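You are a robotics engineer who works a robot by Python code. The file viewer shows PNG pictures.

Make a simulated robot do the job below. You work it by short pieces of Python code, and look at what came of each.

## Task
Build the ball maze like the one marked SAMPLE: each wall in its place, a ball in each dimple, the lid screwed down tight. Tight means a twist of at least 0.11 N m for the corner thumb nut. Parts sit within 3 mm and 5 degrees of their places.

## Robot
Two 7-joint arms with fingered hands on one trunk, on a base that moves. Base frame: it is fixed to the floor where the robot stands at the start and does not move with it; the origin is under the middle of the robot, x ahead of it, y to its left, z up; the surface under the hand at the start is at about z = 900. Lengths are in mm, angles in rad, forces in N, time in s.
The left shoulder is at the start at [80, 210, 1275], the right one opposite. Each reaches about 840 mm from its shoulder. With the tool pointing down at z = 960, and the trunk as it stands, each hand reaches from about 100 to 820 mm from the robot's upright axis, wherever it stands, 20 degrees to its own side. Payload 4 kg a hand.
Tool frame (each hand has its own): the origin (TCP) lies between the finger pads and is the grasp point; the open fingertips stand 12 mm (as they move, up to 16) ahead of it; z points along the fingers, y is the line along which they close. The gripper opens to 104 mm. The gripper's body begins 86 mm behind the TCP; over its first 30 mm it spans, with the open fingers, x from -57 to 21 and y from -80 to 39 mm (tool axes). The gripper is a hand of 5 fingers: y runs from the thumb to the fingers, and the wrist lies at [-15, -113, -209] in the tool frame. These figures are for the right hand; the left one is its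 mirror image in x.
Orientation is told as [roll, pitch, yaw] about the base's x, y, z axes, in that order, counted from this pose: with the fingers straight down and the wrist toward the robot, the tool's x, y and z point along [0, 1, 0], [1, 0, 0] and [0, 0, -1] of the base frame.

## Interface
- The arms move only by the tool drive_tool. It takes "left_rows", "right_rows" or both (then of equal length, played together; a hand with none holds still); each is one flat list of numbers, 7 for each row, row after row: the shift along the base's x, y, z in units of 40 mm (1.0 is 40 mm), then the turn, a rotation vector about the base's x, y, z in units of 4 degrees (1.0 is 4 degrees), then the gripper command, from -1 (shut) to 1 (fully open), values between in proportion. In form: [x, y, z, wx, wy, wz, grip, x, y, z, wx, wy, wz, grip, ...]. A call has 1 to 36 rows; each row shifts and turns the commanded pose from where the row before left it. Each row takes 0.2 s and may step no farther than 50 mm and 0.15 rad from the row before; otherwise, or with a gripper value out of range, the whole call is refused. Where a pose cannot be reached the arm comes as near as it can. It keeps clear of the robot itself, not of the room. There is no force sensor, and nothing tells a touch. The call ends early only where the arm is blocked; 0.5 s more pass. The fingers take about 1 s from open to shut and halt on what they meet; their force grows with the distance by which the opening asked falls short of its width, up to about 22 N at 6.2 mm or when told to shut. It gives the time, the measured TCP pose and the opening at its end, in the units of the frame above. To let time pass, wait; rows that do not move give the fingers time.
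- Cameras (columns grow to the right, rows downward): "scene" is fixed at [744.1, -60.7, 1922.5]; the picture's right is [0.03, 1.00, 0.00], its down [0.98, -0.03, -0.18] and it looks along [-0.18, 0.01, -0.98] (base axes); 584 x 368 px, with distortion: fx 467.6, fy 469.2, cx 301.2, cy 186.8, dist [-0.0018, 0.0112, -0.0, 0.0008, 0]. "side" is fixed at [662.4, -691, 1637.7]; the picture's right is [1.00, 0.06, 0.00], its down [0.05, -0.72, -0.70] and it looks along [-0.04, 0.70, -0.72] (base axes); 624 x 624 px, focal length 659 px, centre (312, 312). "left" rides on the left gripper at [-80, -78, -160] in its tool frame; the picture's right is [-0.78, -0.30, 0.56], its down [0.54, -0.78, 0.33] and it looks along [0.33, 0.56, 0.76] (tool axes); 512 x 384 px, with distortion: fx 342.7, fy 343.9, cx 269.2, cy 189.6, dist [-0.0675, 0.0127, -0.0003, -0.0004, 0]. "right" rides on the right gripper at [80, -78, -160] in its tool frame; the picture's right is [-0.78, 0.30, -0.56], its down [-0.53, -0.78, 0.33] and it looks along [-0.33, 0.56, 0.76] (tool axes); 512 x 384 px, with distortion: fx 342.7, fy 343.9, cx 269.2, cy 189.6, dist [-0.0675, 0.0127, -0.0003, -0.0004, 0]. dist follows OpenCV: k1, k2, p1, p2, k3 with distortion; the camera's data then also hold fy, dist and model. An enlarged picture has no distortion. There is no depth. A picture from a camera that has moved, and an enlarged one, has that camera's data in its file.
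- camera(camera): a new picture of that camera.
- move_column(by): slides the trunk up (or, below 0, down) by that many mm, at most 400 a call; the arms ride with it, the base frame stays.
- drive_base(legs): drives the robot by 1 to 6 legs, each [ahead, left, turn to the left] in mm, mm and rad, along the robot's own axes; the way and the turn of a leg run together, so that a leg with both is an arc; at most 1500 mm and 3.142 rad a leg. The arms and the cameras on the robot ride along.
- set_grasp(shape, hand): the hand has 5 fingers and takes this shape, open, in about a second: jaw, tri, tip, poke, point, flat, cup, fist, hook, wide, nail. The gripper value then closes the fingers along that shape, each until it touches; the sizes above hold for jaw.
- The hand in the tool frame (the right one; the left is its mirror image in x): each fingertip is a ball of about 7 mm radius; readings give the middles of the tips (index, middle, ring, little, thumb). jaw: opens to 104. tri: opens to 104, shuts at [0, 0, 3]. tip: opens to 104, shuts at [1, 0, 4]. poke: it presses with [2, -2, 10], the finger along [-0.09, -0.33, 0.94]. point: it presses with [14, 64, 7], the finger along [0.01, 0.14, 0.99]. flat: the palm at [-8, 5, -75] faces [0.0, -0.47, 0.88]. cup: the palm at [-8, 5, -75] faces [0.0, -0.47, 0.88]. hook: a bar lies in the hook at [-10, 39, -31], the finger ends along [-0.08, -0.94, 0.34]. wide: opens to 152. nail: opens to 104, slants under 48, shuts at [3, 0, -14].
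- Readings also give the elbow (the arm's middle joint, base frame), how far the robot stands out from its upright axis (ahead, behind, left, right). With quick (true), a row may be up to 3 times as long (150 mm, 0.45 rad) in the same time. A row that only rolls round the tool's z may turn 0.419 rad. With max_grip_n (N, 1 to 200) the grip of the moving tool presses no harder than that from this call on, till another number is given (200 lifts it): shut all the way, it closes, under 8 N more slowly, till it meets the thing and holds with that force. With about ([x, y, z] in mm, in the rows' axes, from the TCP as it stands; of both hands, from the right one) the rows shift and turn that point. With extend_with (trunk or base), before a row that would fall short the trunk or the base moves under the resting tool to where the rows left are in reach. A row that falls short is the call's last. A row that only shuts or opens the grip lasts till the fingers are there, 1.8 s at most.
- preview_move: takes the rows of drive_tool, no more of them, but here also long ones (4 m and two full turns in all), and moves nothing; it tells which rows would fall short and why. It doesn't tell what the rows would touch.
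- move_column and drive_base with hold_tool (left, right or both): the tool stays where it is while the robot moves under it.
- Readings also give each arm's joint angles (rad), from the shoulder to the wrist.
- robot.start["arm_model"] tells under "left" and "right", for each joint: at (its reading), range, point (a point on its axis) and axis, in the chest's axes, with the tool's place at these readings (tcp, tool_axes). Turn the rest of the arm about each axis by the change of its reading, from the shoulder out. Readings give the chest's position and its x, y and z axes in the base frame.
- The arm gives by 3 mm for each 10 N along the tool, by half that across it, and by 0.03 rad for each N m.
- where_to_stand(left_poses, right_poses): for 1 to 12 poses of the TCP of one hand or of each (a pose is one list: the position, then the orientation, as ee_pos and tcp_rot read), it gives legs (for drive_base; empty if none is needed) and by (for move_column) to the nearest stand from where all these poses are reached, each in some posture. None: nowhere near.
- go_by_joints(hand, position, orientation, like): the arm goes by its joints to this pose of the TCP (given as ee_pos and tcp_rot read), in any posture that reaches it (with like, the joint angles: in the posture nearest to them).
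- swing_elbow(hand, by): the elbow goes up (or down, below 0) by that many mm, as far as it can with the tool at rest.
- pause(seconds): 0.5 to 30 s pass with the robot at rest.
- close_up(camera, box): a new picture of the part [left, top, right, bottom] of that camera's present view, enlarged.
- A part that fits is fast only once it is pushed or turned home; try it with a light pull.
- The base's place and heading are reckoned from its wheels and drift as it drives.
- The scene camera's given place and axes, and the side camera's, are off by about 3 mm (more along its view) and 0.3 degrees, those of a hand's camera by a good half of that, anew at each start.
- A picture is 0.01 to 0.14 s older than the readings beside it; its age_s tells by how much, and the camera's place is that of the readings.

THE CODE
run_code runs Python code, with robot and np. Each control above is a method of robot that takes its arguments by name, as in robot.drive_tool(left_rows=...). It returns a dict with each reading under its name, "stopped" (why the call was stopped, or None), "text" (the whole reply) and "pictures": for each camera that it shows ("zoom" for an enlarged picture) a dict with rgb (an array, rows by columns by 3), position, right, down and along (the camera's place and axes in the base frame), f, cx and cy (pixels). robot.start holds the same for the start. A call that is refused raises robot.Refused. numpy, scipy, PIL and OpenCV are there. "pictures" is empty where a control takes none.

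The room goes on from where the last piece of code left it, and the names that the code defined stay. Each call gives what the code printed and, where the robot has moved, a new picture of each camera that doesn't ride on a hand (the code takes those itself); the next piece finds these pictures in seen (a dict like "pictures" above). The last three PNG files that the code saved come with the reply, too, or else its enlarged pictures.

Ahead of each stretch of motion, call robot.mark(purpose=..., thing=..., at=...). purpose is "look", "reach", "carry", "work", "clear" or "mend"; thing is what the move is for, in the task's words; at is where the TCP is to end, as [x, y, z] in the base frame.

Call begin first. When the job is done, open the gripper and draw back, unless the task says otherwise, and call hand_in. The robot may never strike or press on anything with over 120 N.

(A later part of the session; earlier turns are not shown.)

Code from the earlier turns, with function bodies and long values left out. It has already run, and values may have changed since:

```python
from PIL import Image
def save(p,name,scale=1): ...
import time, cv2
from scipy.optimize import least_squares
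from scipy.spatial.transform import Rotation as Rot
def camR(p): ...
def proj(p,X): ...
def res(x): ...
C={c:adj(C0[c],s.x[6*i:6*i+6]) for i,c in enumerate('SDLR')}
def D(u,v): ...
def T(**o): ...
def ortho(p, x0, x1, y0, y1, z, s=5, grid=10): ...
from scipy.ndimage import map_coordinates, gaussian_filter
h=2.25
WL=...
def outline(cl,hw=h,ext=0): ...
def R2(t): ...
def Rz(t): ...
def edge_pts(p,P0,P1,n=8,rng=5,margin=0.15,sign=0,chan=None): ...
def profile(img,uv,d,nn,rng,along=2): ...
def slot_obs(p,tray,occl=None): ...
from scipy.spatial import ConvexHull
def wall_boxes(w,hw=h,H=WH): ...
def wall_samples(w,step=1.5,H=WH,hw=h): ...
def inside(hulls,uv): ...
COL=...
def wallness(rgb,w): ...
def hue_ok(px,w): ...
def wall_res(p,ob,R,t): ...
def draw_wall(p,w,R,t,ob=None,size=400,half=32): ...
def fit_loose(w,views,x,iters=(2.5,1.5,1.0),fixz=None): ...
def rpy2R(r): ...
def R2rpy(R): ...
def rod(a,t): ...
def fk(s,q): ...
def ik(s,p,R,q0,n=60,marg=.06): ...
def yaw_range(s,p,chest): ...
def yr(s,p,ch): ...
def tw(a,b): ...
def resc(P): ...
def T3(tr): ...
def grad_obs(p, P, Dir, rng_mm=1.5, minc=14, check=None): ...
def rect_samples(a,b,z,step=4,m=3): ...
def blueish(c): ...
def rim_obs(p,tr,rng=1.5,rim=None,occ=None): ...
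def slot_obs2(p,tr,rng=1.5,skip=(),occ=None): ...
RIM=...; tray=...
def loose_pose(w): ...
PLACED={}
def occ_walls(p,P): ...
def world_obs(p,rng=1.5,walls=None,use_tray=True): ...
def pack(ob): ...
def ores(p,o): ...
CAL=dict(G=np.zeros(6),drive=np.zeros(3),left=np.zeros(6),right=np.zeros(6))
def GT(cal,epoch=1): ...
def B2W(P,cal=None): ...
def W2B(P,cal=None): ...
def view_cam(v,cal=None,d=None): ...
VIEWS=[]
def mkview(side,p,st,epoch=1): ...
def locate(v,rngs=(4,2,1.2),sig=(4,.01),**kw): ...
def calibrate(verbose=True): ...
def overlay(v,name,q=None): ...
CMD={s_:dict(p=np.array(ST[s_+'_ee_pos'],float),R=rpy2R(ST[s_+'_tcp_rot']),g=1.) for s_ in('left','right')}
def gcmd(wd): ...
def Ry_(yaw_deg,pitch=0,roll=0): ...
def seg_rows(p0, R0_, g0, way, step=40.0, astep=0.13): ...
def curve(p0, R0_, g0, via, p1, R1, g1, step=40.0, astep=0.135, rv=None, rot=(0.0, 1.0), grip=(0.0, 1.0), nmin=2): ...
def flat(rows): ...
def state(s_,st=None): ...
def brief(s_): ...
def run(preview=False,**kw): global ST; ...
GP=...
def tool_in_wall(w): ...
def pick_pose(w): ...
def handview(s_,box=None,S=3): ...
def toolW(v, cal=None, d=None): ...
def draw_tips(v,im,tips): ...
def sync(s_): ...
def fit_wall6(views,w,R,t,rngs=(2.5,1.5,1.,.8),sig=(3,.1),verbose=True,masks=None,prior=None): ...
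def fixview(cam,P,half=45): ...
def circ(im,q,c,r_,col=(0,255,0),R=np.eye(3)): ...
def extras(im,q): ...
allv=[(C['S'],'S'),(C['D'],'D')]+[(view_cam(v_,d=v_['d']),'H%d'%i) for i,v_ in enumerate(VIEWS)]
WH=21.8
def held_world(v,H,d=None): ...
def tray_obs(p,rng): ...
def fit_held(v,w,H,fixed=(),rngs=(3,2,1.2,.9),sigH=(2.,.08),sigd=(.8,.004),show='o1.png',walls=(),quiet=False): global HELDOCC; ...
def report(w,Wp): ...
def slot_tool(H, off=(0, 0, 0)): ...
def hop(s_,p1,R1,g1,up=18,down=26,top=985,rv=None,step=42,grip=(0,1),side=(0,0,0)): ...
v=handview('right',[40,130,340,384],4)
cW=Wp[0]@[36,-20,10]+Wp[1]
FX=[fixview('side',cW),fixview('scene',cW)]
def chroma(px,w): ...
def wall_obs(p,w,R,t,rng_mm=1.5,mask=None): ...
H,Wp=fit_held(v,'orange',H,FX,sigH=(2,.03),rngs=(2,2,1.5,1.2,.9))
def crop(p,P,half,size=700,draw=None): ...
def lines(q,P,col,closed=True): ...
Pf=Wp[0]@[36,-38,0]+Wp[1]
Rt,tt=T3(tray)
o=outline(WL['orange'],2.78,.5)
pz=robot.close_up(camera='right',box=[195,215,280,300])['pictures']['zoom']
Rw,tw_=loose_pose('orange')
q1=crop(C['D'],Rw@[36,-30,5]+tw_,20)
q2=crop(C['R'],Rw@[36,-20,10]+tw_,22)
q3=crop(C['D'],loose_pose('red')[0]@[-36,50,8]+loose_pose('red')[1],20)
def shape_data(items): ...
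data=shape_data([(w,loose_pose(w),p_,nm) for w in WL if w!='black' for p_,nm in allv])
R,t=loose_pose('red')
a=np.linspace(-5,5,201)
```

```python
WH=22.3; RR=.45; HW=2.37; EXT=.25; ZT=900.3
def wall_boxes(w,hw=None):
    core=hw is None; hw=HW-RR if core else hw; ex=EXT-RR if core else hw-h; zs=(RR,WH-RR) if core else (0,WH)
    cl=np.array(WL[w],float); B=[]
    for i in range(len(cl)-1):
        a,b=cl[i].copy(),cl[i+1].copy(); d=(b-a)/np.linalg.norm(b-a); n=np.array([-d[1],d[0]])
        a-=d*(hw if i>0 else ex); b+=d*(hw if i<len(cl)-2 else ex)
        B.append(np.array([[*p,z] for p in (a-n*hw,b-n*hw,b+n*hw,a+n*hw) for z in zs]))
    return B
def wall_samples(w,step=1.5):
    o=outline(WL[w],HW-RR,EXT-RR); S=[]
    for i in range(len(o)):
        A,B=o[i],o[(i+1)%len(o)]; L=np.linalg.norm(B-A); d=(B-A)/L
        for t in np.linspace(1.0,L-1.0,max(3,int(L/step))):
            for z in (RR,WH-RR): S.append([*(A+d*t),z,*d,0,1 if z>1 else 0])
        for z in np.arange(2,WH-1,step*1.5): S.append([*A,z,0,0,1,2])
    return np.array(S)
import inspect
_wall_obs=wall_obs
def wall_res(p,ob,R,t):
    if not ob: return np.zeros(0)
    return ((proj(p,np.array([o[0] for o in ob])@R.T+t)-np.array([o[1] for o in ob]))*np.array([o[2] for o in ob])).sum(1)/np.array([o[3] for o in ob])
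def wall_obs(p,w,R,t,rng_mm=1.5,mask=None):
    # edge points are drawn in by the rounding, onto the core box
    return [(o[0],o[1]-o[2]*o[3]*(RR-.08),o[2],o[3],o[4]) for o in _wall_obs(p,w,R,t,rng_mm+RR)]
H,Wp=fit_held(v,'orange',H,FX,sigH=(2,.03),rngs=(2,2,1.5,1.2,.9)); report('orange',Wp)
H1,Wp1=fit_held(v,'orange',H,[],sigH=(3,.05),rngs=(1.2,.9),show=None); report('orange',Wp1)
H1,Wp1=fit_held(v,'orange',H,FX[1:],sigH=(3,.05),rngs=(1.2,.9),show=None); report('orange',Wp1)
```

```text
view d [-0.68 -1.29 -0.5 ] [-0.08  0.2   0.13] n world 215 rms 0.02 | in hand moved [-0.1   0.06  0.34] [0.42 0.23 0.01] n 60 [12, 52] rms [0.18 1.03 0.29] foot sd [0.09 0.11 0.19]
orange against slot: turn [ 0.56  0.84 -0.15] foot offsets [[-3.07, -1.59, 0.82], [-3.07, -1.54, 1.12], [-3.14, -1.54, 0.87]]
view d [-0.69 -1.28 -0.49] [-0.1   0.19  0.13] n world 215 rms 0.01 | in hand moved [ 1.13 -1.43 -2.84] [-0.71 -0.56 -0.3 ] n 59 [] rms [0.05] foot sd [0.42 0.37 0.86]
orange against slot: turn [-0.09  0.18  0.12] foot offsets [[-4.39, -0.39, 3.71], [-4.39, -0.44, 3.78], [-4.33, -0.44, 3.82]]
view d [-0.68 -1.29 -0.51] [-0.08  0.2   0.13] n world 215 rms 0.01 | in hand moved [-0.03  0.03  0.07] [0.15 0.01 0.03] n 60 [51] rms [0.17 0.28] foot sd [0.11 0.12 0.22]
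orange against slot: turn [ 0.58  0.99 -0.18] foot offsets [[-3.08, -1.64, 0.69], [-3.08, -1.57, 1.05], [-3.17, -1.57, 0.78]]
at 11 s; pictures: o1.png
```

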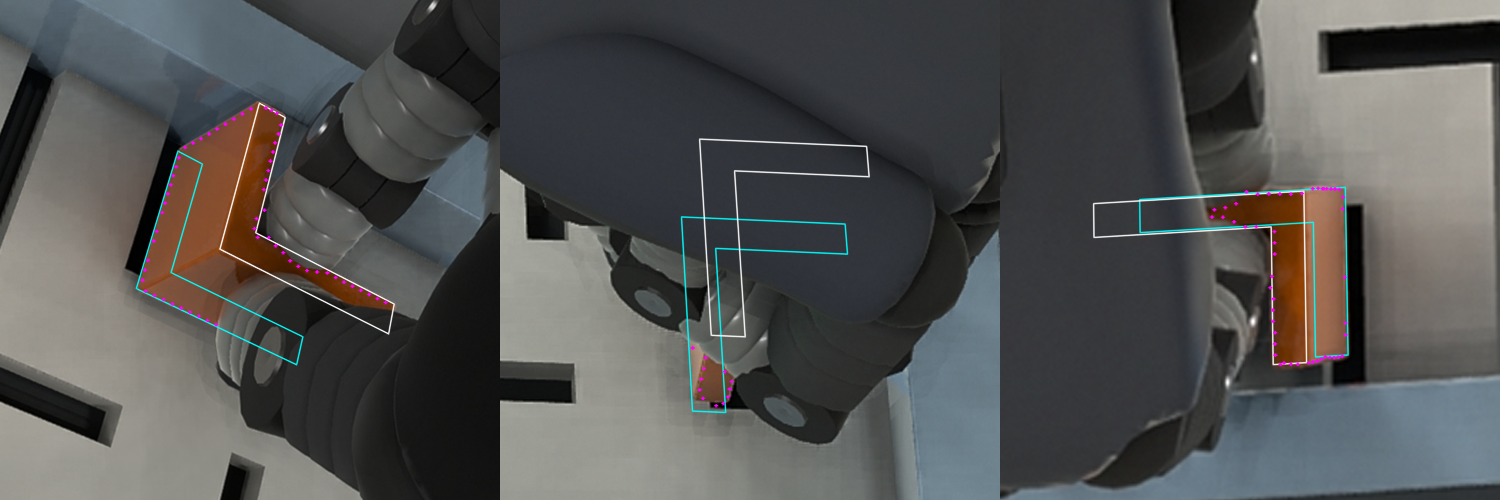

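```python
r_=robot.camera(camera='right'); print(r_['pictures']['right']['position'],v['p']['position'],r_['pictures']['right']['age_s'],v['p']['age_s'],[f_['age_s'] for f_ in FX],r_['taken'])
v3=handview('right',[40,130,340,384],4); FX3=[fixview('side',cW),fixview('scene',cW)]
print([np.abs(a['rgb'].astype(int)-b['rgb']).mean() for a,b in zip([v['p']]+FX,[v3['p']]+FX3)])
H1,Wp1=fit_held(v3,'orange',H,[],sigH=(3,.05),rngs=(2,1.2,.9),show=None); report('orange',Wp1)
ims=[]
for p_ in FX3+[view_cam(v3,d=v3['d'])]:
    q2=crop(p_,Rt@[40,-22,5]+tt,24,650); o=outline(WL['orange'],HW,EXT)
    lines(q2,np.c_[o,0*o[:,0]]@Wp1[0].T+Wp1[1],(0,255,255)); lines(q2,np.c_[o,0*o[:,0]+WH]@Wp1[0].T+Wp1[1],(255,255,255)); o=outline(WL['orange'],2.78,.5); lines(q2,np.c_[o,0*o[:,0]]@Rt.T+tt,(255,255,0)); ims.append(q2['rgb'])
Image.fromarray(np.hstack(ims)).save('o1.png')
```

```text
[ 662.4 -229.1 1091.7] [ 662.4 -229.1 1091.7] 0.018 0.018 [0.108, 0.104] 
[np.float64(3.6176395227413365), np.float64(0.7981325676638177), np.float64(0.8164693499288064)]
view d [-0.69 -1.28 -0.49] [-0.1   0.19  0.13] n world 216 rms 0.01 | in hand moved [ 1.11 -1.41 -2.8 ] [-0.71 -0.55 -0.31] n 60 [] rms [0.05] foot sd [0.42 0.37 0.85]
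orange against slot: turn [-0.09  0.18  0.13] foot offsets [[-4.37, -0.41, 3.68], [-4.37, -0.45, 3.74], [-4.31, -0.45, 3.78]]
at 11 s; pictures: o1.png
```

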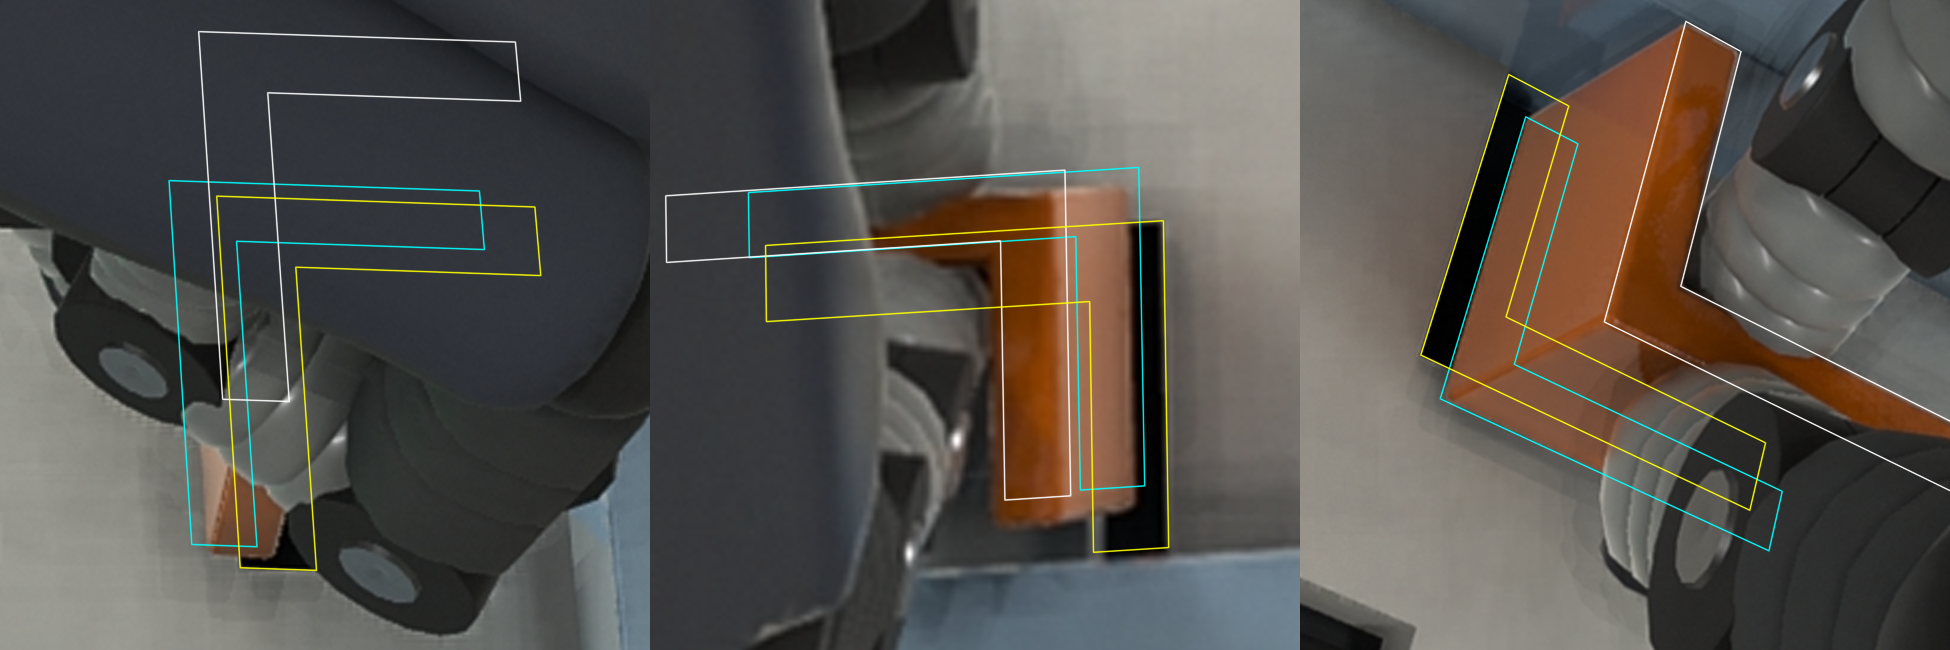

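```python
ST=robot.pause(seconds=1.0); brief('right')
v=handview('right',[40,130,340,384],4); FX=[fixview('side',cW),fixview('scene',cW)]
print(v['p']['age_s'],[f_['age_s'] for f_ in FX])
H1,Wp1=fit_held(v,'orange',H1,[],sigH=(3,.05),rngs=(3,2,1.2,.9),show=None); report('orange',Wp1)
H,Wp=fit_held(v,'orange',H1,FX,sigH=(2,.03),rngs=(2,1.5,1.2,.9)); report('orange',Wp)
```

```text
right t 12.4 pos [ 742.2 -316.7  935.9] rot [-0.34 -2.86 -3.44] err [-1.22 -0.49 -0.69] [-0.   -0.04  0.07] w 3.0 tips [1.2, 6.8, 3.3] [0.6, -7.3, 3.0] elbow [369.5, -431.6, 1010.9] q [ 0.28  0.56 -0.62  1.49  0.04 -1.32  0.44] chest [151.9, -172.3, 1274.8]  
0.023 [0.112, 0.109]
view d [-0.71 -1.23 -0.57] [-0.1   0.18  0.12] n world 217 rms 0.01 | in hand moved [ 0.08 -0.18 -0.28] [-0.1  -0.13 -0.22] n 61 [] rms [0.03] foot sd [0.42 0.36 0.85]
orange against slot: turn [-0.12  0.01  0.23] foot offsets [[-4.35, -0.22, 4.12], [-4.35, -0.3, 4.13], [-4.24, -0.3, 4.18]]
view d [-0.7  -1.23 -0.58] [-0.09  0.19  0.13] n world 217 rms 0.01 | in hand moved [-0.75  0.94  1.93] [0.44 0.34 0.17] n 62 [11, 58] rms [0.12 0.21 0.3 ] foot sd [0.08 0.1  0.16]
orange against slot: turn [0.27 0.43 0.08] foot offsets [[-3.45, -1.03, 2.18], [-3.45, -1.06, 2.33], [-3.41, -1.06, 2.21]]
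at 12 s; pictures: scene, side, o1.png
```

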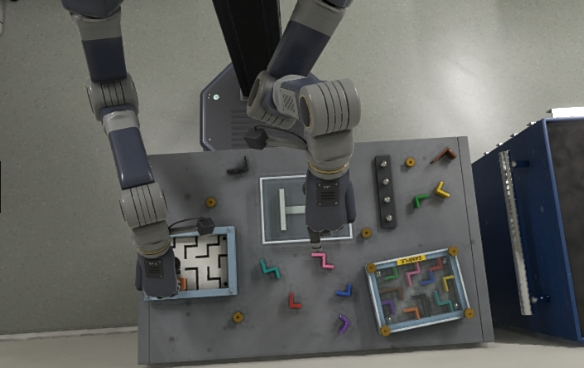

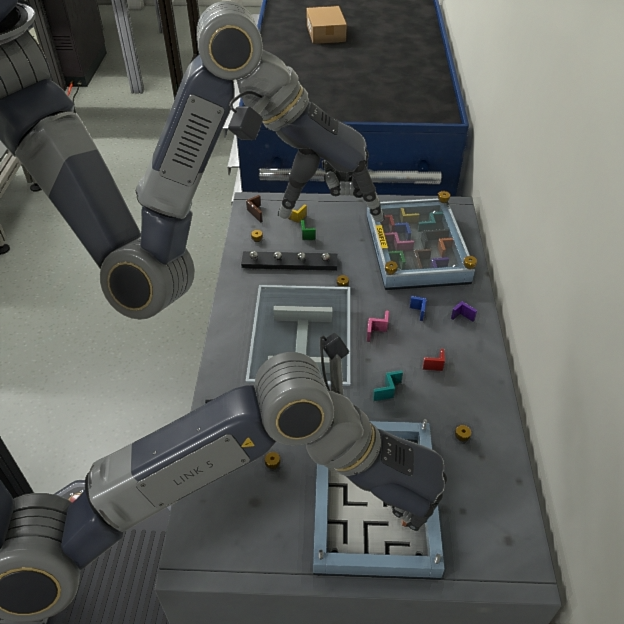

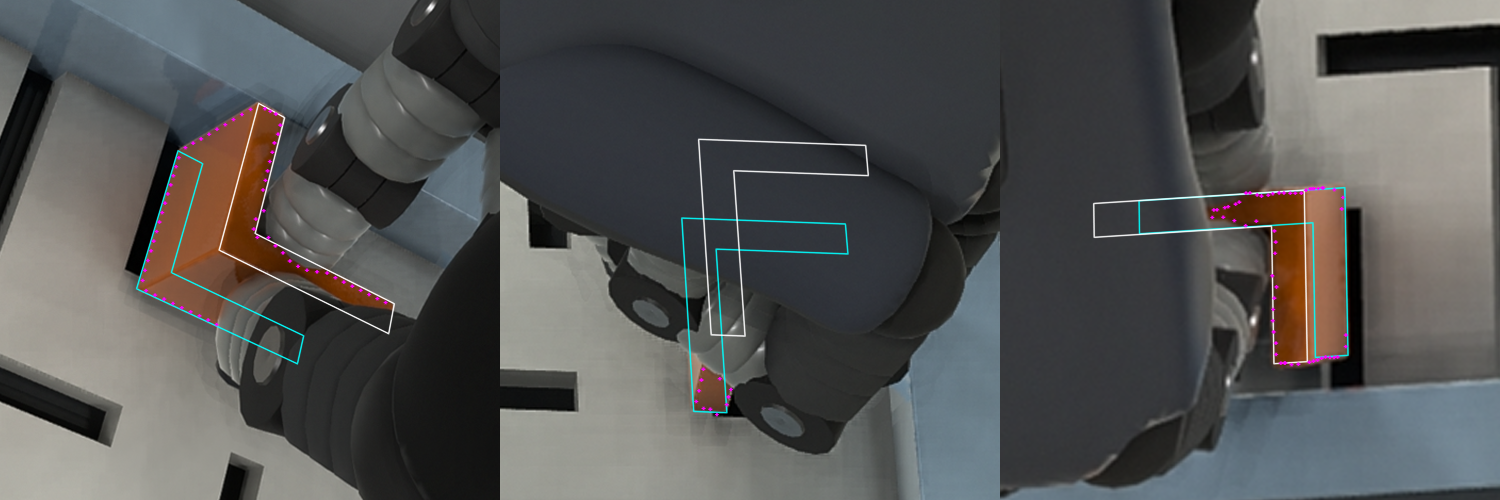

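```python
def nudge(s_,w,Wp,off=(0,0,0),turn=True,gain=1.):
    # pose command that takes the held wall from where it is seen to 'off' from the slot's mouth
    R,t=T3(tray); Rd=R@Wp[0].T; c0=np.r_[np.mean(WL[w],0),0]; Rg,_=GT(CAL)
    if not turn: Rd=np.eye(3)
    f0=Wp[0]@c0+Wp[1]; f1=R@(c0+off)+t; tcp=toolW(v)[1]
    dp=Rg.T@(Rd@(tcp-f0)+f1-tcp); c=CMD[s_]
    return c['p']+gain*dp,Rg.T@Rd@Rg@c['R']
def look(s_,w,H,box=None,sigH=(.5,.02),rngs=(2,1.5,1.2,.9),show='o1.png'):
    global v,FX
    box=box or ([40,130,340,384] if s_=='right' else [195,130,495,384])
    d0=v['d'].copy() if (v['side']==s_ and np.linalg.norm(v['pivot']-ST[s_+'_ee_pos'])<10) else np.zeros(6)
    v=handview(s_,box,4); v['d']=d0*.5; Wp=held_world(v,H); cW=Wp[0]@np.r_[np.mean(WL[w],0),10]+Wp[1]; FX=[fixview('side',cW),fixview('scene',cW)]
    H,Wp=fit_held(v,w,H,FX,sigH=sigH,rngs=rngs,show=show); report(w,Wp); return H,Wp
VIEWS.append(v)
p,R=nudge('right','orange',Wp,(0,0,1.5),turn=False)
run(right=[(p,R,-1,1),(p,R,-1,3)])
H,Wp=look('right','orange',H,sigH=(.3,.01))
```

```text
right t 13.2 pos [ 745.9 -315.2  935.7] rot [-0.4  -2.81 -3.44] err [-0.93 -0.13 -0.15] [-0.06  0.02  0.07] w 1.2 tips [1.2, 6.8, 3.3] [0.1, -8.3, 3.5] elbow [372.2, -431.7, 1016.4] q [ 0.27  0.58 -0.62  1.47  0.04 -1.31  0.44] chest [151.7, -172.4, 1274.8]  
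view d [-0.42  0.1  -0.82] [-0.01  0.08  0.06] n world 214 rms 0.01 | in hand moved [-0.57 -0.5   0.25] [-0.08 -1.05  0.28] n 60 [12, 52] rms [0.1  0.87 0.24] foot sd [0.09 0.09 0.17]
orange against slot: turn [-0.73  0.38 -0.32] foot offsets [[0.17, 0.73, 1.29], [0.17, 0.84, 1.42], [0.03, 0.85, 1.76]]
at 13 s; pictures: scene, side, o1.png
```

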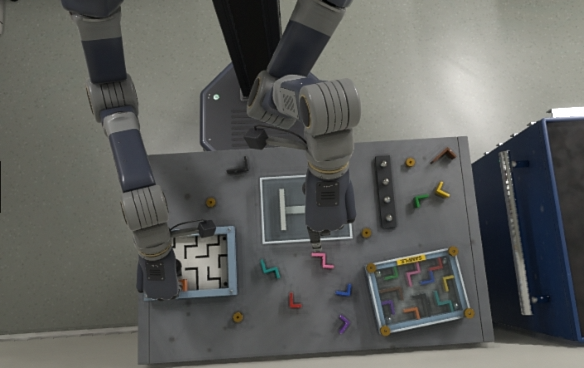

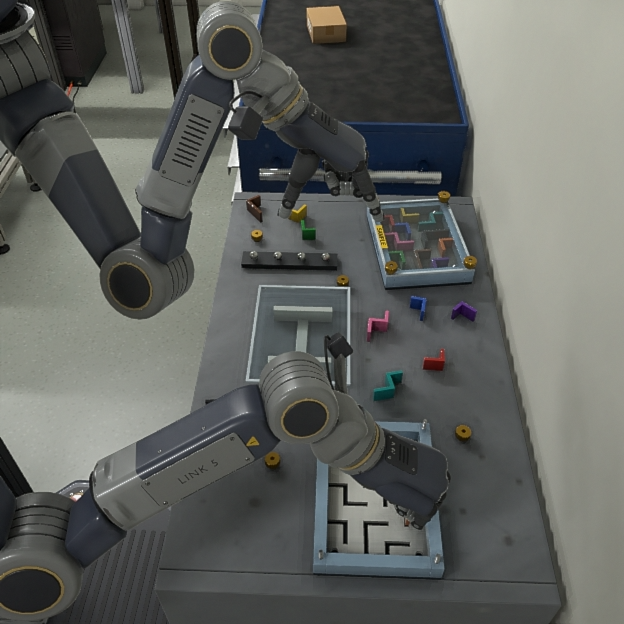

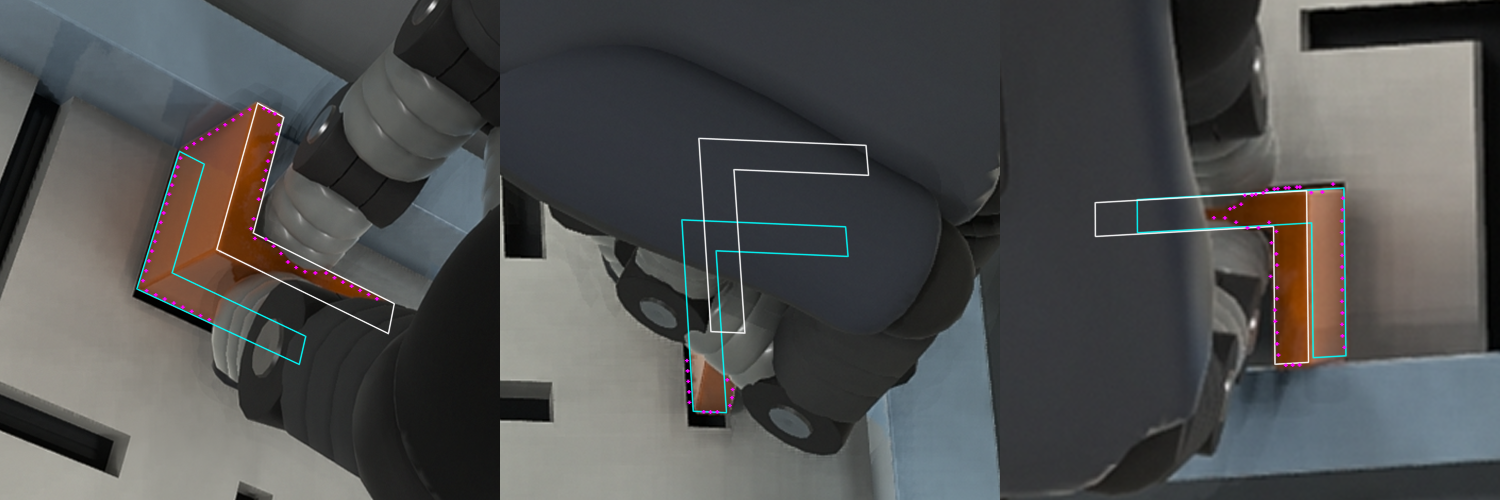

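```python
p,R=nudge('right','orange',Wp,(0,0,1.2),turn=False)
run(right=[(p,R,-1,1),(p,R,-1,1),(p-[0,0,3.8],R,-1,2),(p-[0,0,3.8],R,-1,2)])
H,Wp=look('right','orange',H,sigH=(1.,.04))
```

```text
right t 14.5 pos [ 747.5 -315.7  932. ] rot [-0.4  -2.81 -3.44] err [0.77 0.18 0.24] [-0.06  0.02  0.07] w 1.1 tips [1.2, 6.8, 3.3] [0.1, -8.3, 3.5] elbow [367.1, -430.3, 1013.6] q [ 0.27  0.57 -0.62  1.47  0.04 -1.3   0.44] chest [151.8, -172.3, 1274.8]  
view d [-0.77 -0.44  0.28] [0.03 0.17 0.12] n world 202 rms 0.02 | in hand moved [-0.28 -1.09  1.65] [-0.51  1.32  0.44] n 37 [3, 44] rms [0.06 0.13 0.45] foot sd [0.16 0.2  0.24]
orange against slot: turn [ 0.6  -0.15 -0.63] foot offsets [[0.57, -0.28, -2.54], [0.57, -0.06, -2.59], [0.29, -0.05, -2.87]]
at 15 s; pictures: scene, side, o1.png
```

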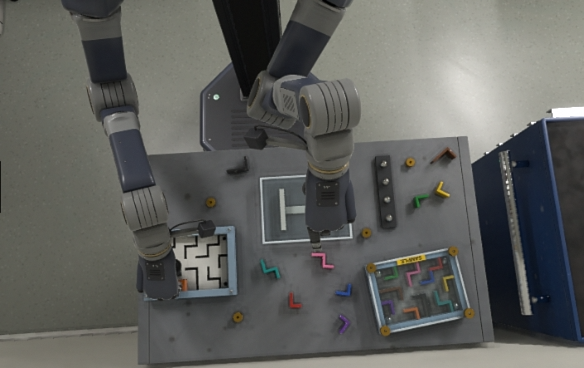

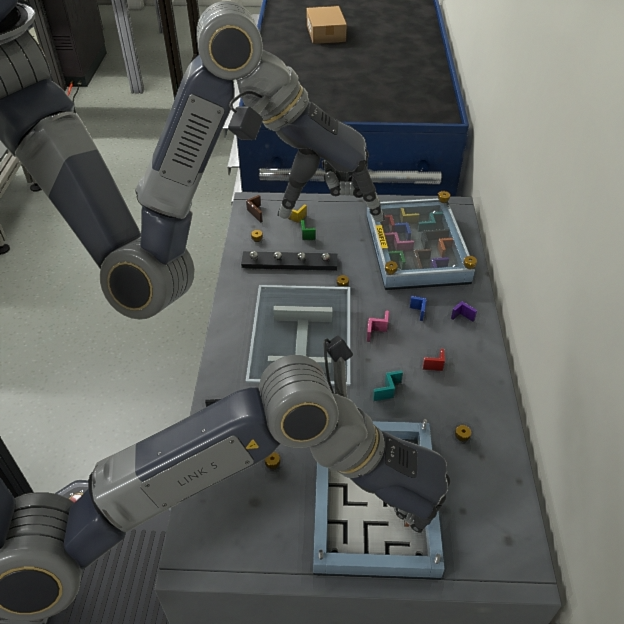

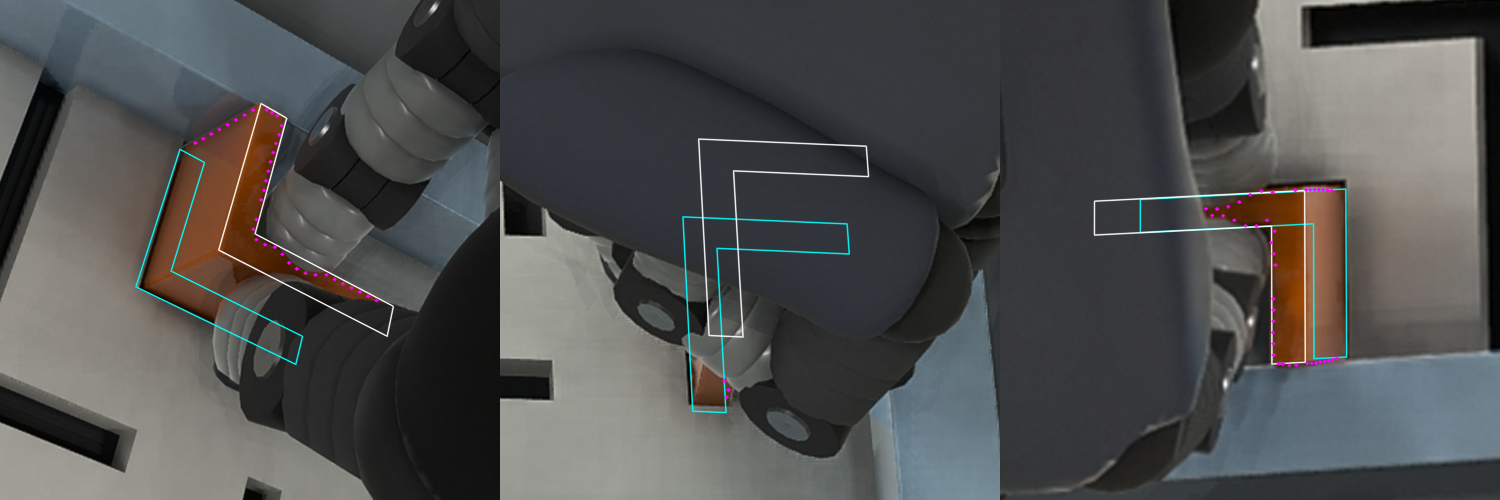

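```python
c=CMD['right']; p,R=c['p']-[0,0,.8],c['R']
robot.mark(purpose='clear',thing='orange wall',at=(p+[0,0,35]).round(1).tolist())
run(right=[(p,R,-1,1),(p,R,gcmd(9.5),1),(p,R,gcmd(9.5),1),(p+[-.5,0,10],R,gcmd(9.5),1),(p+[-1,0,35],R,gcmd(12),1),(p+[-1,0,35],R,gcmd(12),1)])
def seated(w,views,show='o1.png'):
    Rt,tt=T3(tray); t0=tt-[0,0,4.8]; ps,ob=fit_wall6(views,w,Rt,t0,rngs=(2.5,1.5,1.),sig=(3,.05),verbose=False); report(w,ps)
    cl=np.c_[np.array(WL[w],float),np.full(len(WL[w]),WH)]; print('  top over rim',((cl@ps[0].T+ps[1])[:,2]-tray[3]-RIM[4]).round(2),[len(o) for o in ob])
    if show: Image.fromarray(np.hstack([draw_wall(p_,w,*ps,o,size=500,half=36) for p_,o in zip(views,ob)])).save(show)
    return ps
PLACED['orange']=(Rt,tt-[0,0,4.8])
v=handview('right',[40,130,340,384],4); locate(v,rngs=(2.5,1.2),sig=(1,.004),walls=[]); VIEWS.append(v)
PLACED['orange']=seated('orange',[view_cam(v,d=v['d']),fixview('side',cW),fixview('scene',cW)])
```

```text
right t 16.7 pos [ 745.8 -317.2  967.1] rot [-0.46 -2.92 -3.55] err [ 0.07 -1.32  1.14] [-0.12 -0.09 -0.05] w 11.4 tips [1.3, 12.8, 4.0] [-0.5, -13.6, 2.3] elbow [380.9, -436.8, 1021.2] q [ 0.26  0.62 -0.6   1.52  0.06 -1.4   0.43] chest [152.0, -172.3, 1274.8]  
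right d [ 1.17 -0.57  0.11] [-0.09  0.13  0.01] sd 0.02 {'tray': 220} out 0
orange against slot: turn [1.58 0.23 0.39] foot offsets [[0.35, 0.58, -4.63], [0.35, 0.44, -4.55], [0.53, 0.45, -5.28]]
  top over rim [-0.08  0.01 -0.72] [36, 15, 62]
at 17 s; pictures: scene, side, o1.png
```

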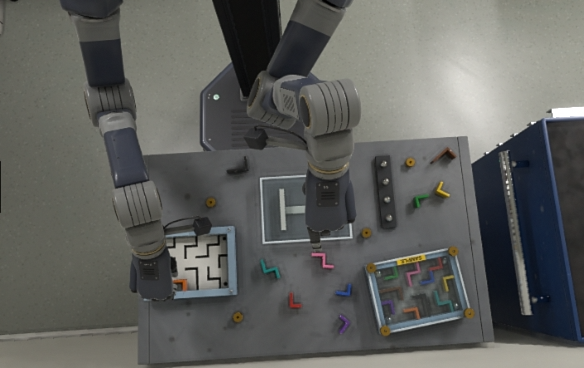

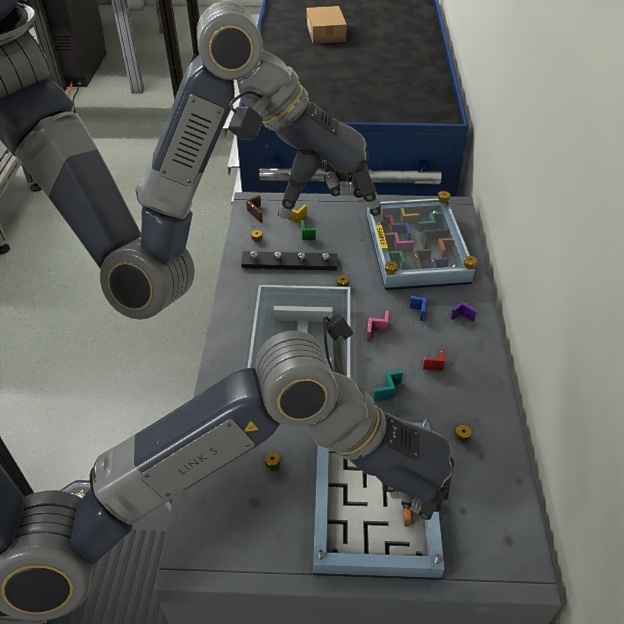

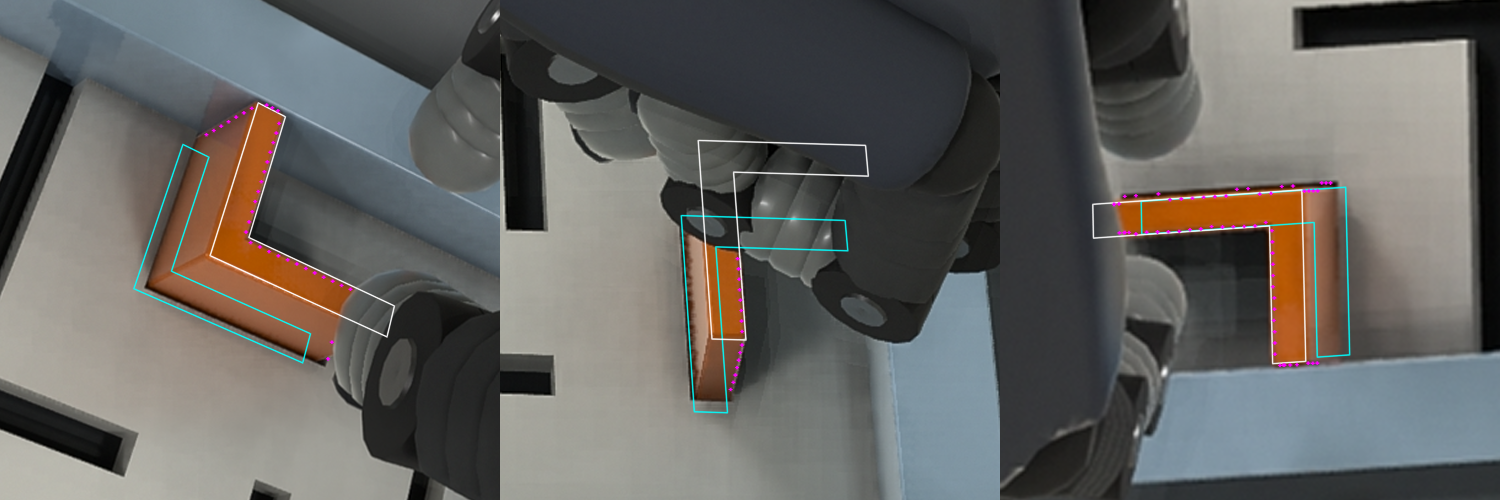

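```python
src=inspect.getsource(calibrate) if False else None
def calibrate(verbose=True):
    n=len(VIEWS); sc_=np.array([1,1,1,.003,.003,.003])
    def unp(x): return dict(G=x[:6]*sc_,drive=x[6:9]*[1,1,.003],left=x[9:15]*sc_,right=x[15:21]*sc_)
    red=[]
    for v in VIEWS:
        q=view_cam(v,d=v['d']); o=v['obs']
        def pert(e):
            Rd=Rot.from_rotvec(e[3:]*.003).as_matrix(); qq=dict(q); qq['position']=q['position']+e[:3]; qq['right'],qq['down'],qq['along']=camR(q)@Rd.T; return qq
        r0=ores(q,o); J=np.array([(ores(pert(np.eye(6)[i]*.01),o)-r0)/.01 for i in range(6)]).T
        w_=1/(.2*np.sqrt(max(len(r0),12)/12)); Q,Rr=np.linalg.qr(J*w_); red.append((q['position'],camR(q),Rr,Q.T@r0*w_))
    def rs(x):
        cal=unp(x); r=[cal['G'][:3]/1.5,cal['G'][3:]/.002,cal['drive']/[15,15,.03]]
        for s_ in('left','right'): r+=[cal[s_][:3]/1.7,cal[s_][3:]/.003]
        for i,v in enumerate(VIEWS):
            d=x[21+6*i:27+6*i]*sc_; r+=[d[:3]/.6,d[3:]/.0018]
            q=view_cam(v,cal,d); pos,M,Rr,b=red[i]
            e=np.r_[q['position']-pos,Rot.from_matrix(camR(q).T@M).as_rotvec()/.003]; r.append(Rr@e+b)
        return np.concatenate(r)
    x0=np.r_[CAL['G']/sc_,CAL['drive']/[1,1,.003],CAL['left']/sc_,CAL['right']/sc_,np.concatenate([v['d']/sc_ for v in VIEWS])]
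    s=least_squares(rs,x0,max_nfev=6); CAL.update(unp(s.x)); sd=np.sqrt(np.diag(np.linalg.inv(s.jac.T@s.jac)))
    for i,v in enumerate(VIEWS): v['d']=s.x[21+6*i:27+6*i]*sc_
    if verbose:
        print('G',CAL['G'][:3]+[*CAL['drive'][:2],0],np.degrees(CAL['G'][3:]),'L',CAL['left'][:3],np.degrees(CAL['left'][3:]),'R',CAL['right'][:3],np.degrees(CAL['right'][3:]),'chi %.1f'%(2*s.cost))
        print('view d',[np.round(v['d'][:3],1).tolist() for v in VIEWS[-5:]])
calibrate()
PLACED['orange']=(Rt,tt-[0,0,4.8])
GZ=22.6
def recentre(s_):
    # the commanded pose is best known as the mean of my own count and the measured pose
    c=CMD[s_]; p,R=state(s_); c['p']=c['p']+.3*(p-c['p']); c['R']=Rot.from_rotvec(.3*Rot.from_matrix(R@c['R'].T).as_rotvec()).as_matrix()@c['R']
def go_pick(w,up=0,top=990,preview=False,rv=None,side=(0,0,0),extra={}):
    s_=GP[w][0]; p,R=pick_pose(w); way=hop(s_,p,R,gcmd(17),up=up,down=24,top=top,rv=rv,grip=(0,.5),side=side)+[(p,R,gcmd(17),1)]
    if not preview: robot.mark(purpose='reach',thing=w+' wall',at=p.round(1).tolist())
    run(preview=preview,**{s_:way},**extra); return way
recentre('right')
go_pick('black',preview=True);
```

```text
G [ 2.4  -0.51 -0.96] [-0.04 -0.01  0.  ] L [-0.29  2.29  0.34] [-0.05  0.03 -0.03] R [ 1.07 -0.53  1.67] [-0.07  0.1   0.  ] chi 17.2
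view d [[0.0, 0.2, -0.3], [-0.3, 0.4, 0.3], [0.1, 0.2, -0.1], [-0.8, -0.7, -0.4], [1.0, -0.1, 0.3]]
11 rows: every row is in reach
right fingertips at the last pose, as now bent (base frame): [[522.0, -183.0, 920.0], [507.0, -194.0, 971.0], [505.0, -211.0, 980.0], [506.0, -222.0, 986.0], [495.0, -187.0, 921.0]]
at 17 s; pictures: scene, side
```

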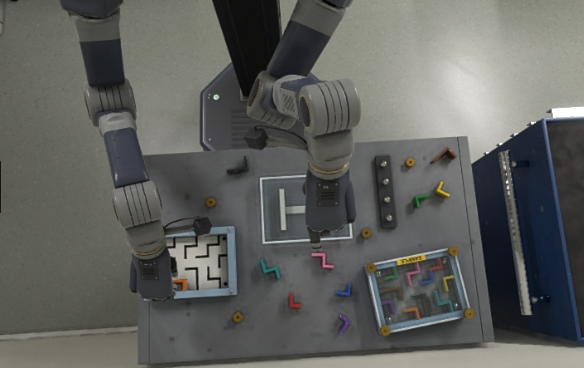

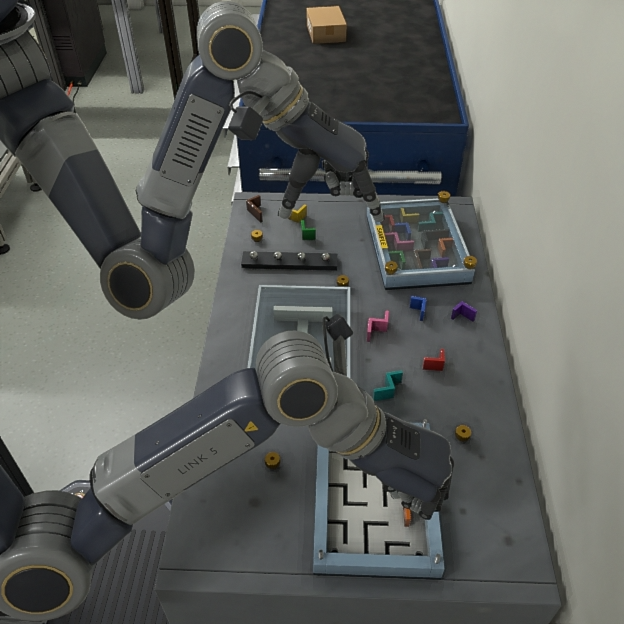

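```python
sync('left'); c=CMD['left']; pw=np.array([545,285,995.]); Rw_=Ry_(55)
way=curve(c['p'],c['R'],c['g'],[np.array([600,200,1100.])],pw,Rw_,gcmd(17),step=46)
run(left=way,preview=True)
robot.mark(purpose='reach',thing='yellow wall',at=pw.tolist())
run(left=way+[(pw,Rw_,gcmd(17),1)])
vl=handview('left',[185,0,512,384],3); locate(vl,rngs=(3,2,1.2),sig=(1,.003)); overlay(vl,'o1.png');
```

```text
9 rows: every row is in reach
left fingertips at the last pose, as now bent (base frame): [[577.0, 333.0, 993.0], [535.0, 287.0, 1042.0], [520.0, 294.0, 1050.0], [509.0, 300.0, 1057.0], [510.0, 236.0, 993.0]]
left t 19.8 pos [544.4 286.4 995.3] rot [-0.06  0.   55.  ] err [-0.6  1.4  0.3] [-0.03 -0.05  0.  ] w 14.5 tips [-1.1, 14.6, 3.7] [0.5, -16.8, 3.2] elbow [412.6, -54.0, 1054.9] q [-0.37  0.77  1.3   1.98 -0.64 -1.43 -0.32] chest [152.9, -172.9, 1274.9]  
left d [0.04 0.56 0.51] [-0.8   0.72 -0.14] sd 0.18 {'green': 34, 'yellow': 48, 'brown': 113} out 43
at 20 s; pictures: scene, side, o1.png
```

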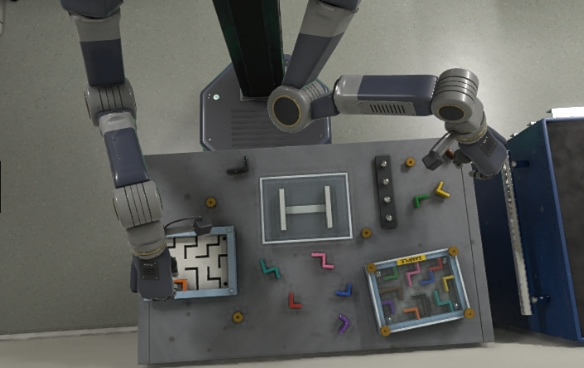

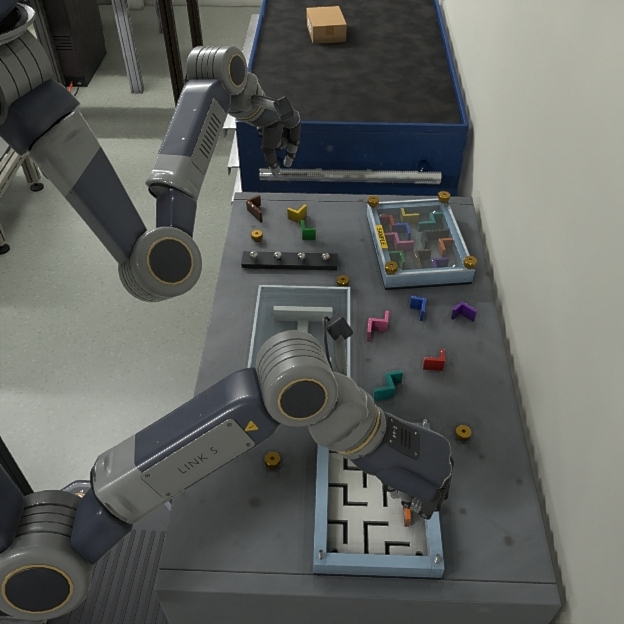

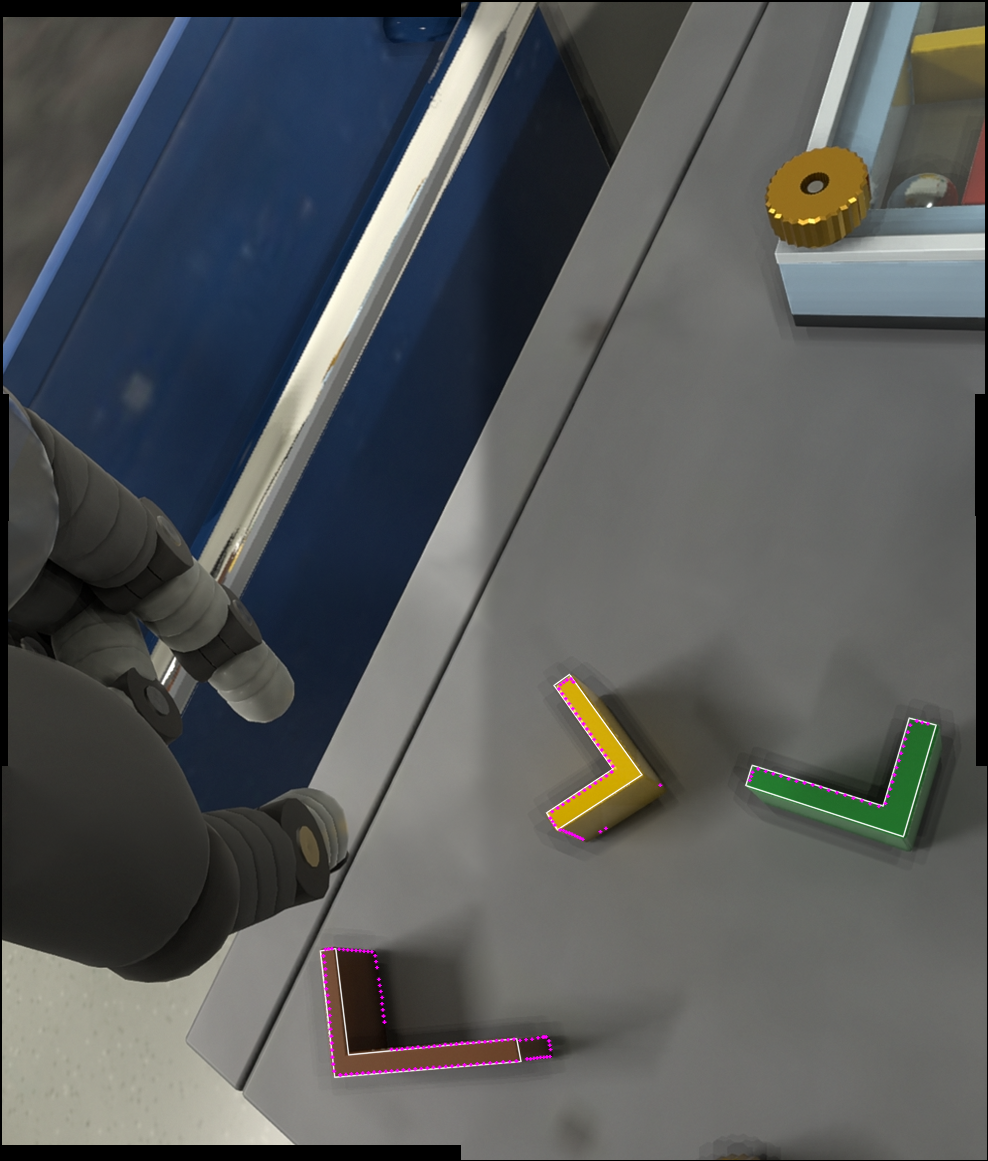

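```python
robot.mark(purpose='clear',thing='left elbow, out of the way to the black wall',at=pw.tolist())
ST=robot.swing_elbow(hand='left',by=-85); brief('left')
```

```text
left t 21.8 pos [544.6 286.8 995.7] rot [ 0.06  0.   55.  ] err [-0.4  1.8  0.7] [0.03 0.05 0.  ] w 14.5 tips [-1.1, 14.6, 3.7] [0.5, -16.8, 3.2] elbow [310.1, 59.8, 986.2] q [ 0.37  0.35  0.28  1.98 -0.27 -1.68  0.18] chest [152.7, -172.7, 1274.9]
at 22 s; pictures: scene, side
```

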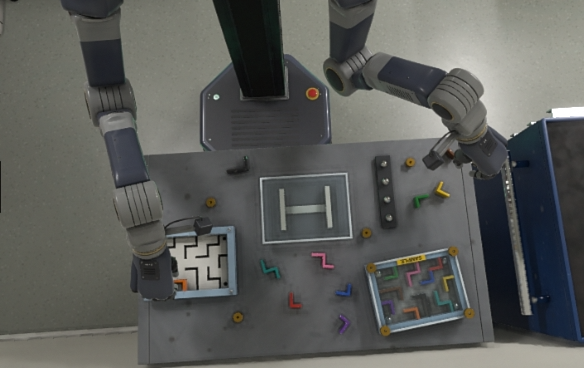

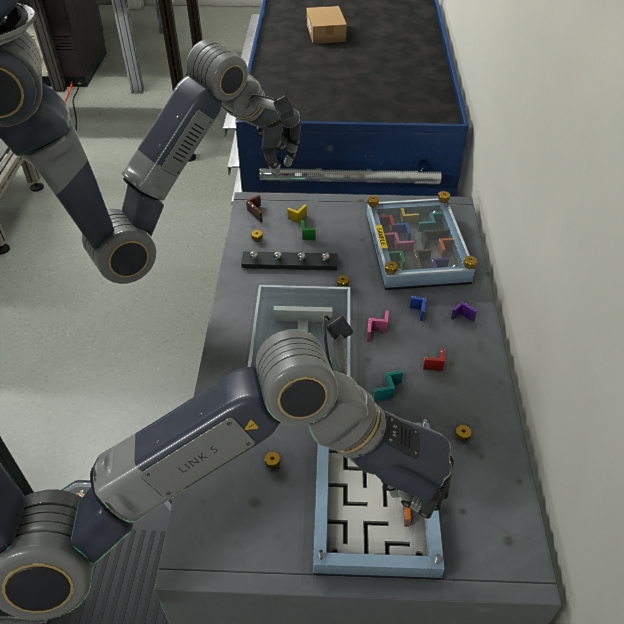

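```python
go_pick('black')
def check_pick(w,show='o1.png'):
    global v
    s_=GP[w][0]; v=handview(s_,[100,130,340,384] if s_=='right' else [195,130,435,384],4)
    im=overlay(v,None); tp=ST[s_+'_fingertips']; draw_tips(v,im,[tp[0],tp[4]]); Image.fromarray(im).save(show)
    locate(v,rngs=(2.5,1.5,1.),sig=(.8,.002),walls=[w],use_tray=False)
    R,t=toolW(v); Rw,tw_=loose_pose(w); e=Rw.T@(t-tw_)-tool_in_wall(w)[1]; print('TCP off its aim, tool axes',tool_in_wall(w)[0].T@e)
check_pick('black')
```

```text
right t 24.3 pos [ 510.6 -185.1  925.1] rot [-0.17 -0.23  7.39] err [0.81 0.42 1.2 ] [-0.18 -0.26 -0.15] w 16.1 tips [-0.3, 15.2, 3.9] [0.5, -15.8, 3.4] elbow [218.3, -398.5, 976.2] q [ 0.07  0.01 -0.86  2.06 -0.38 -1.53  0.57] chest [150.6, -171.5, 1274.6]  
right d [-0.77  0.5  -0.29] [-0.03  0.   -0.01] sd 0.06 {'black': 49} out 5
TCP off its aim, tool axes [ 0.91  0.16 -0.91]
at 24 s; pictures: scene, side, o1.png
```

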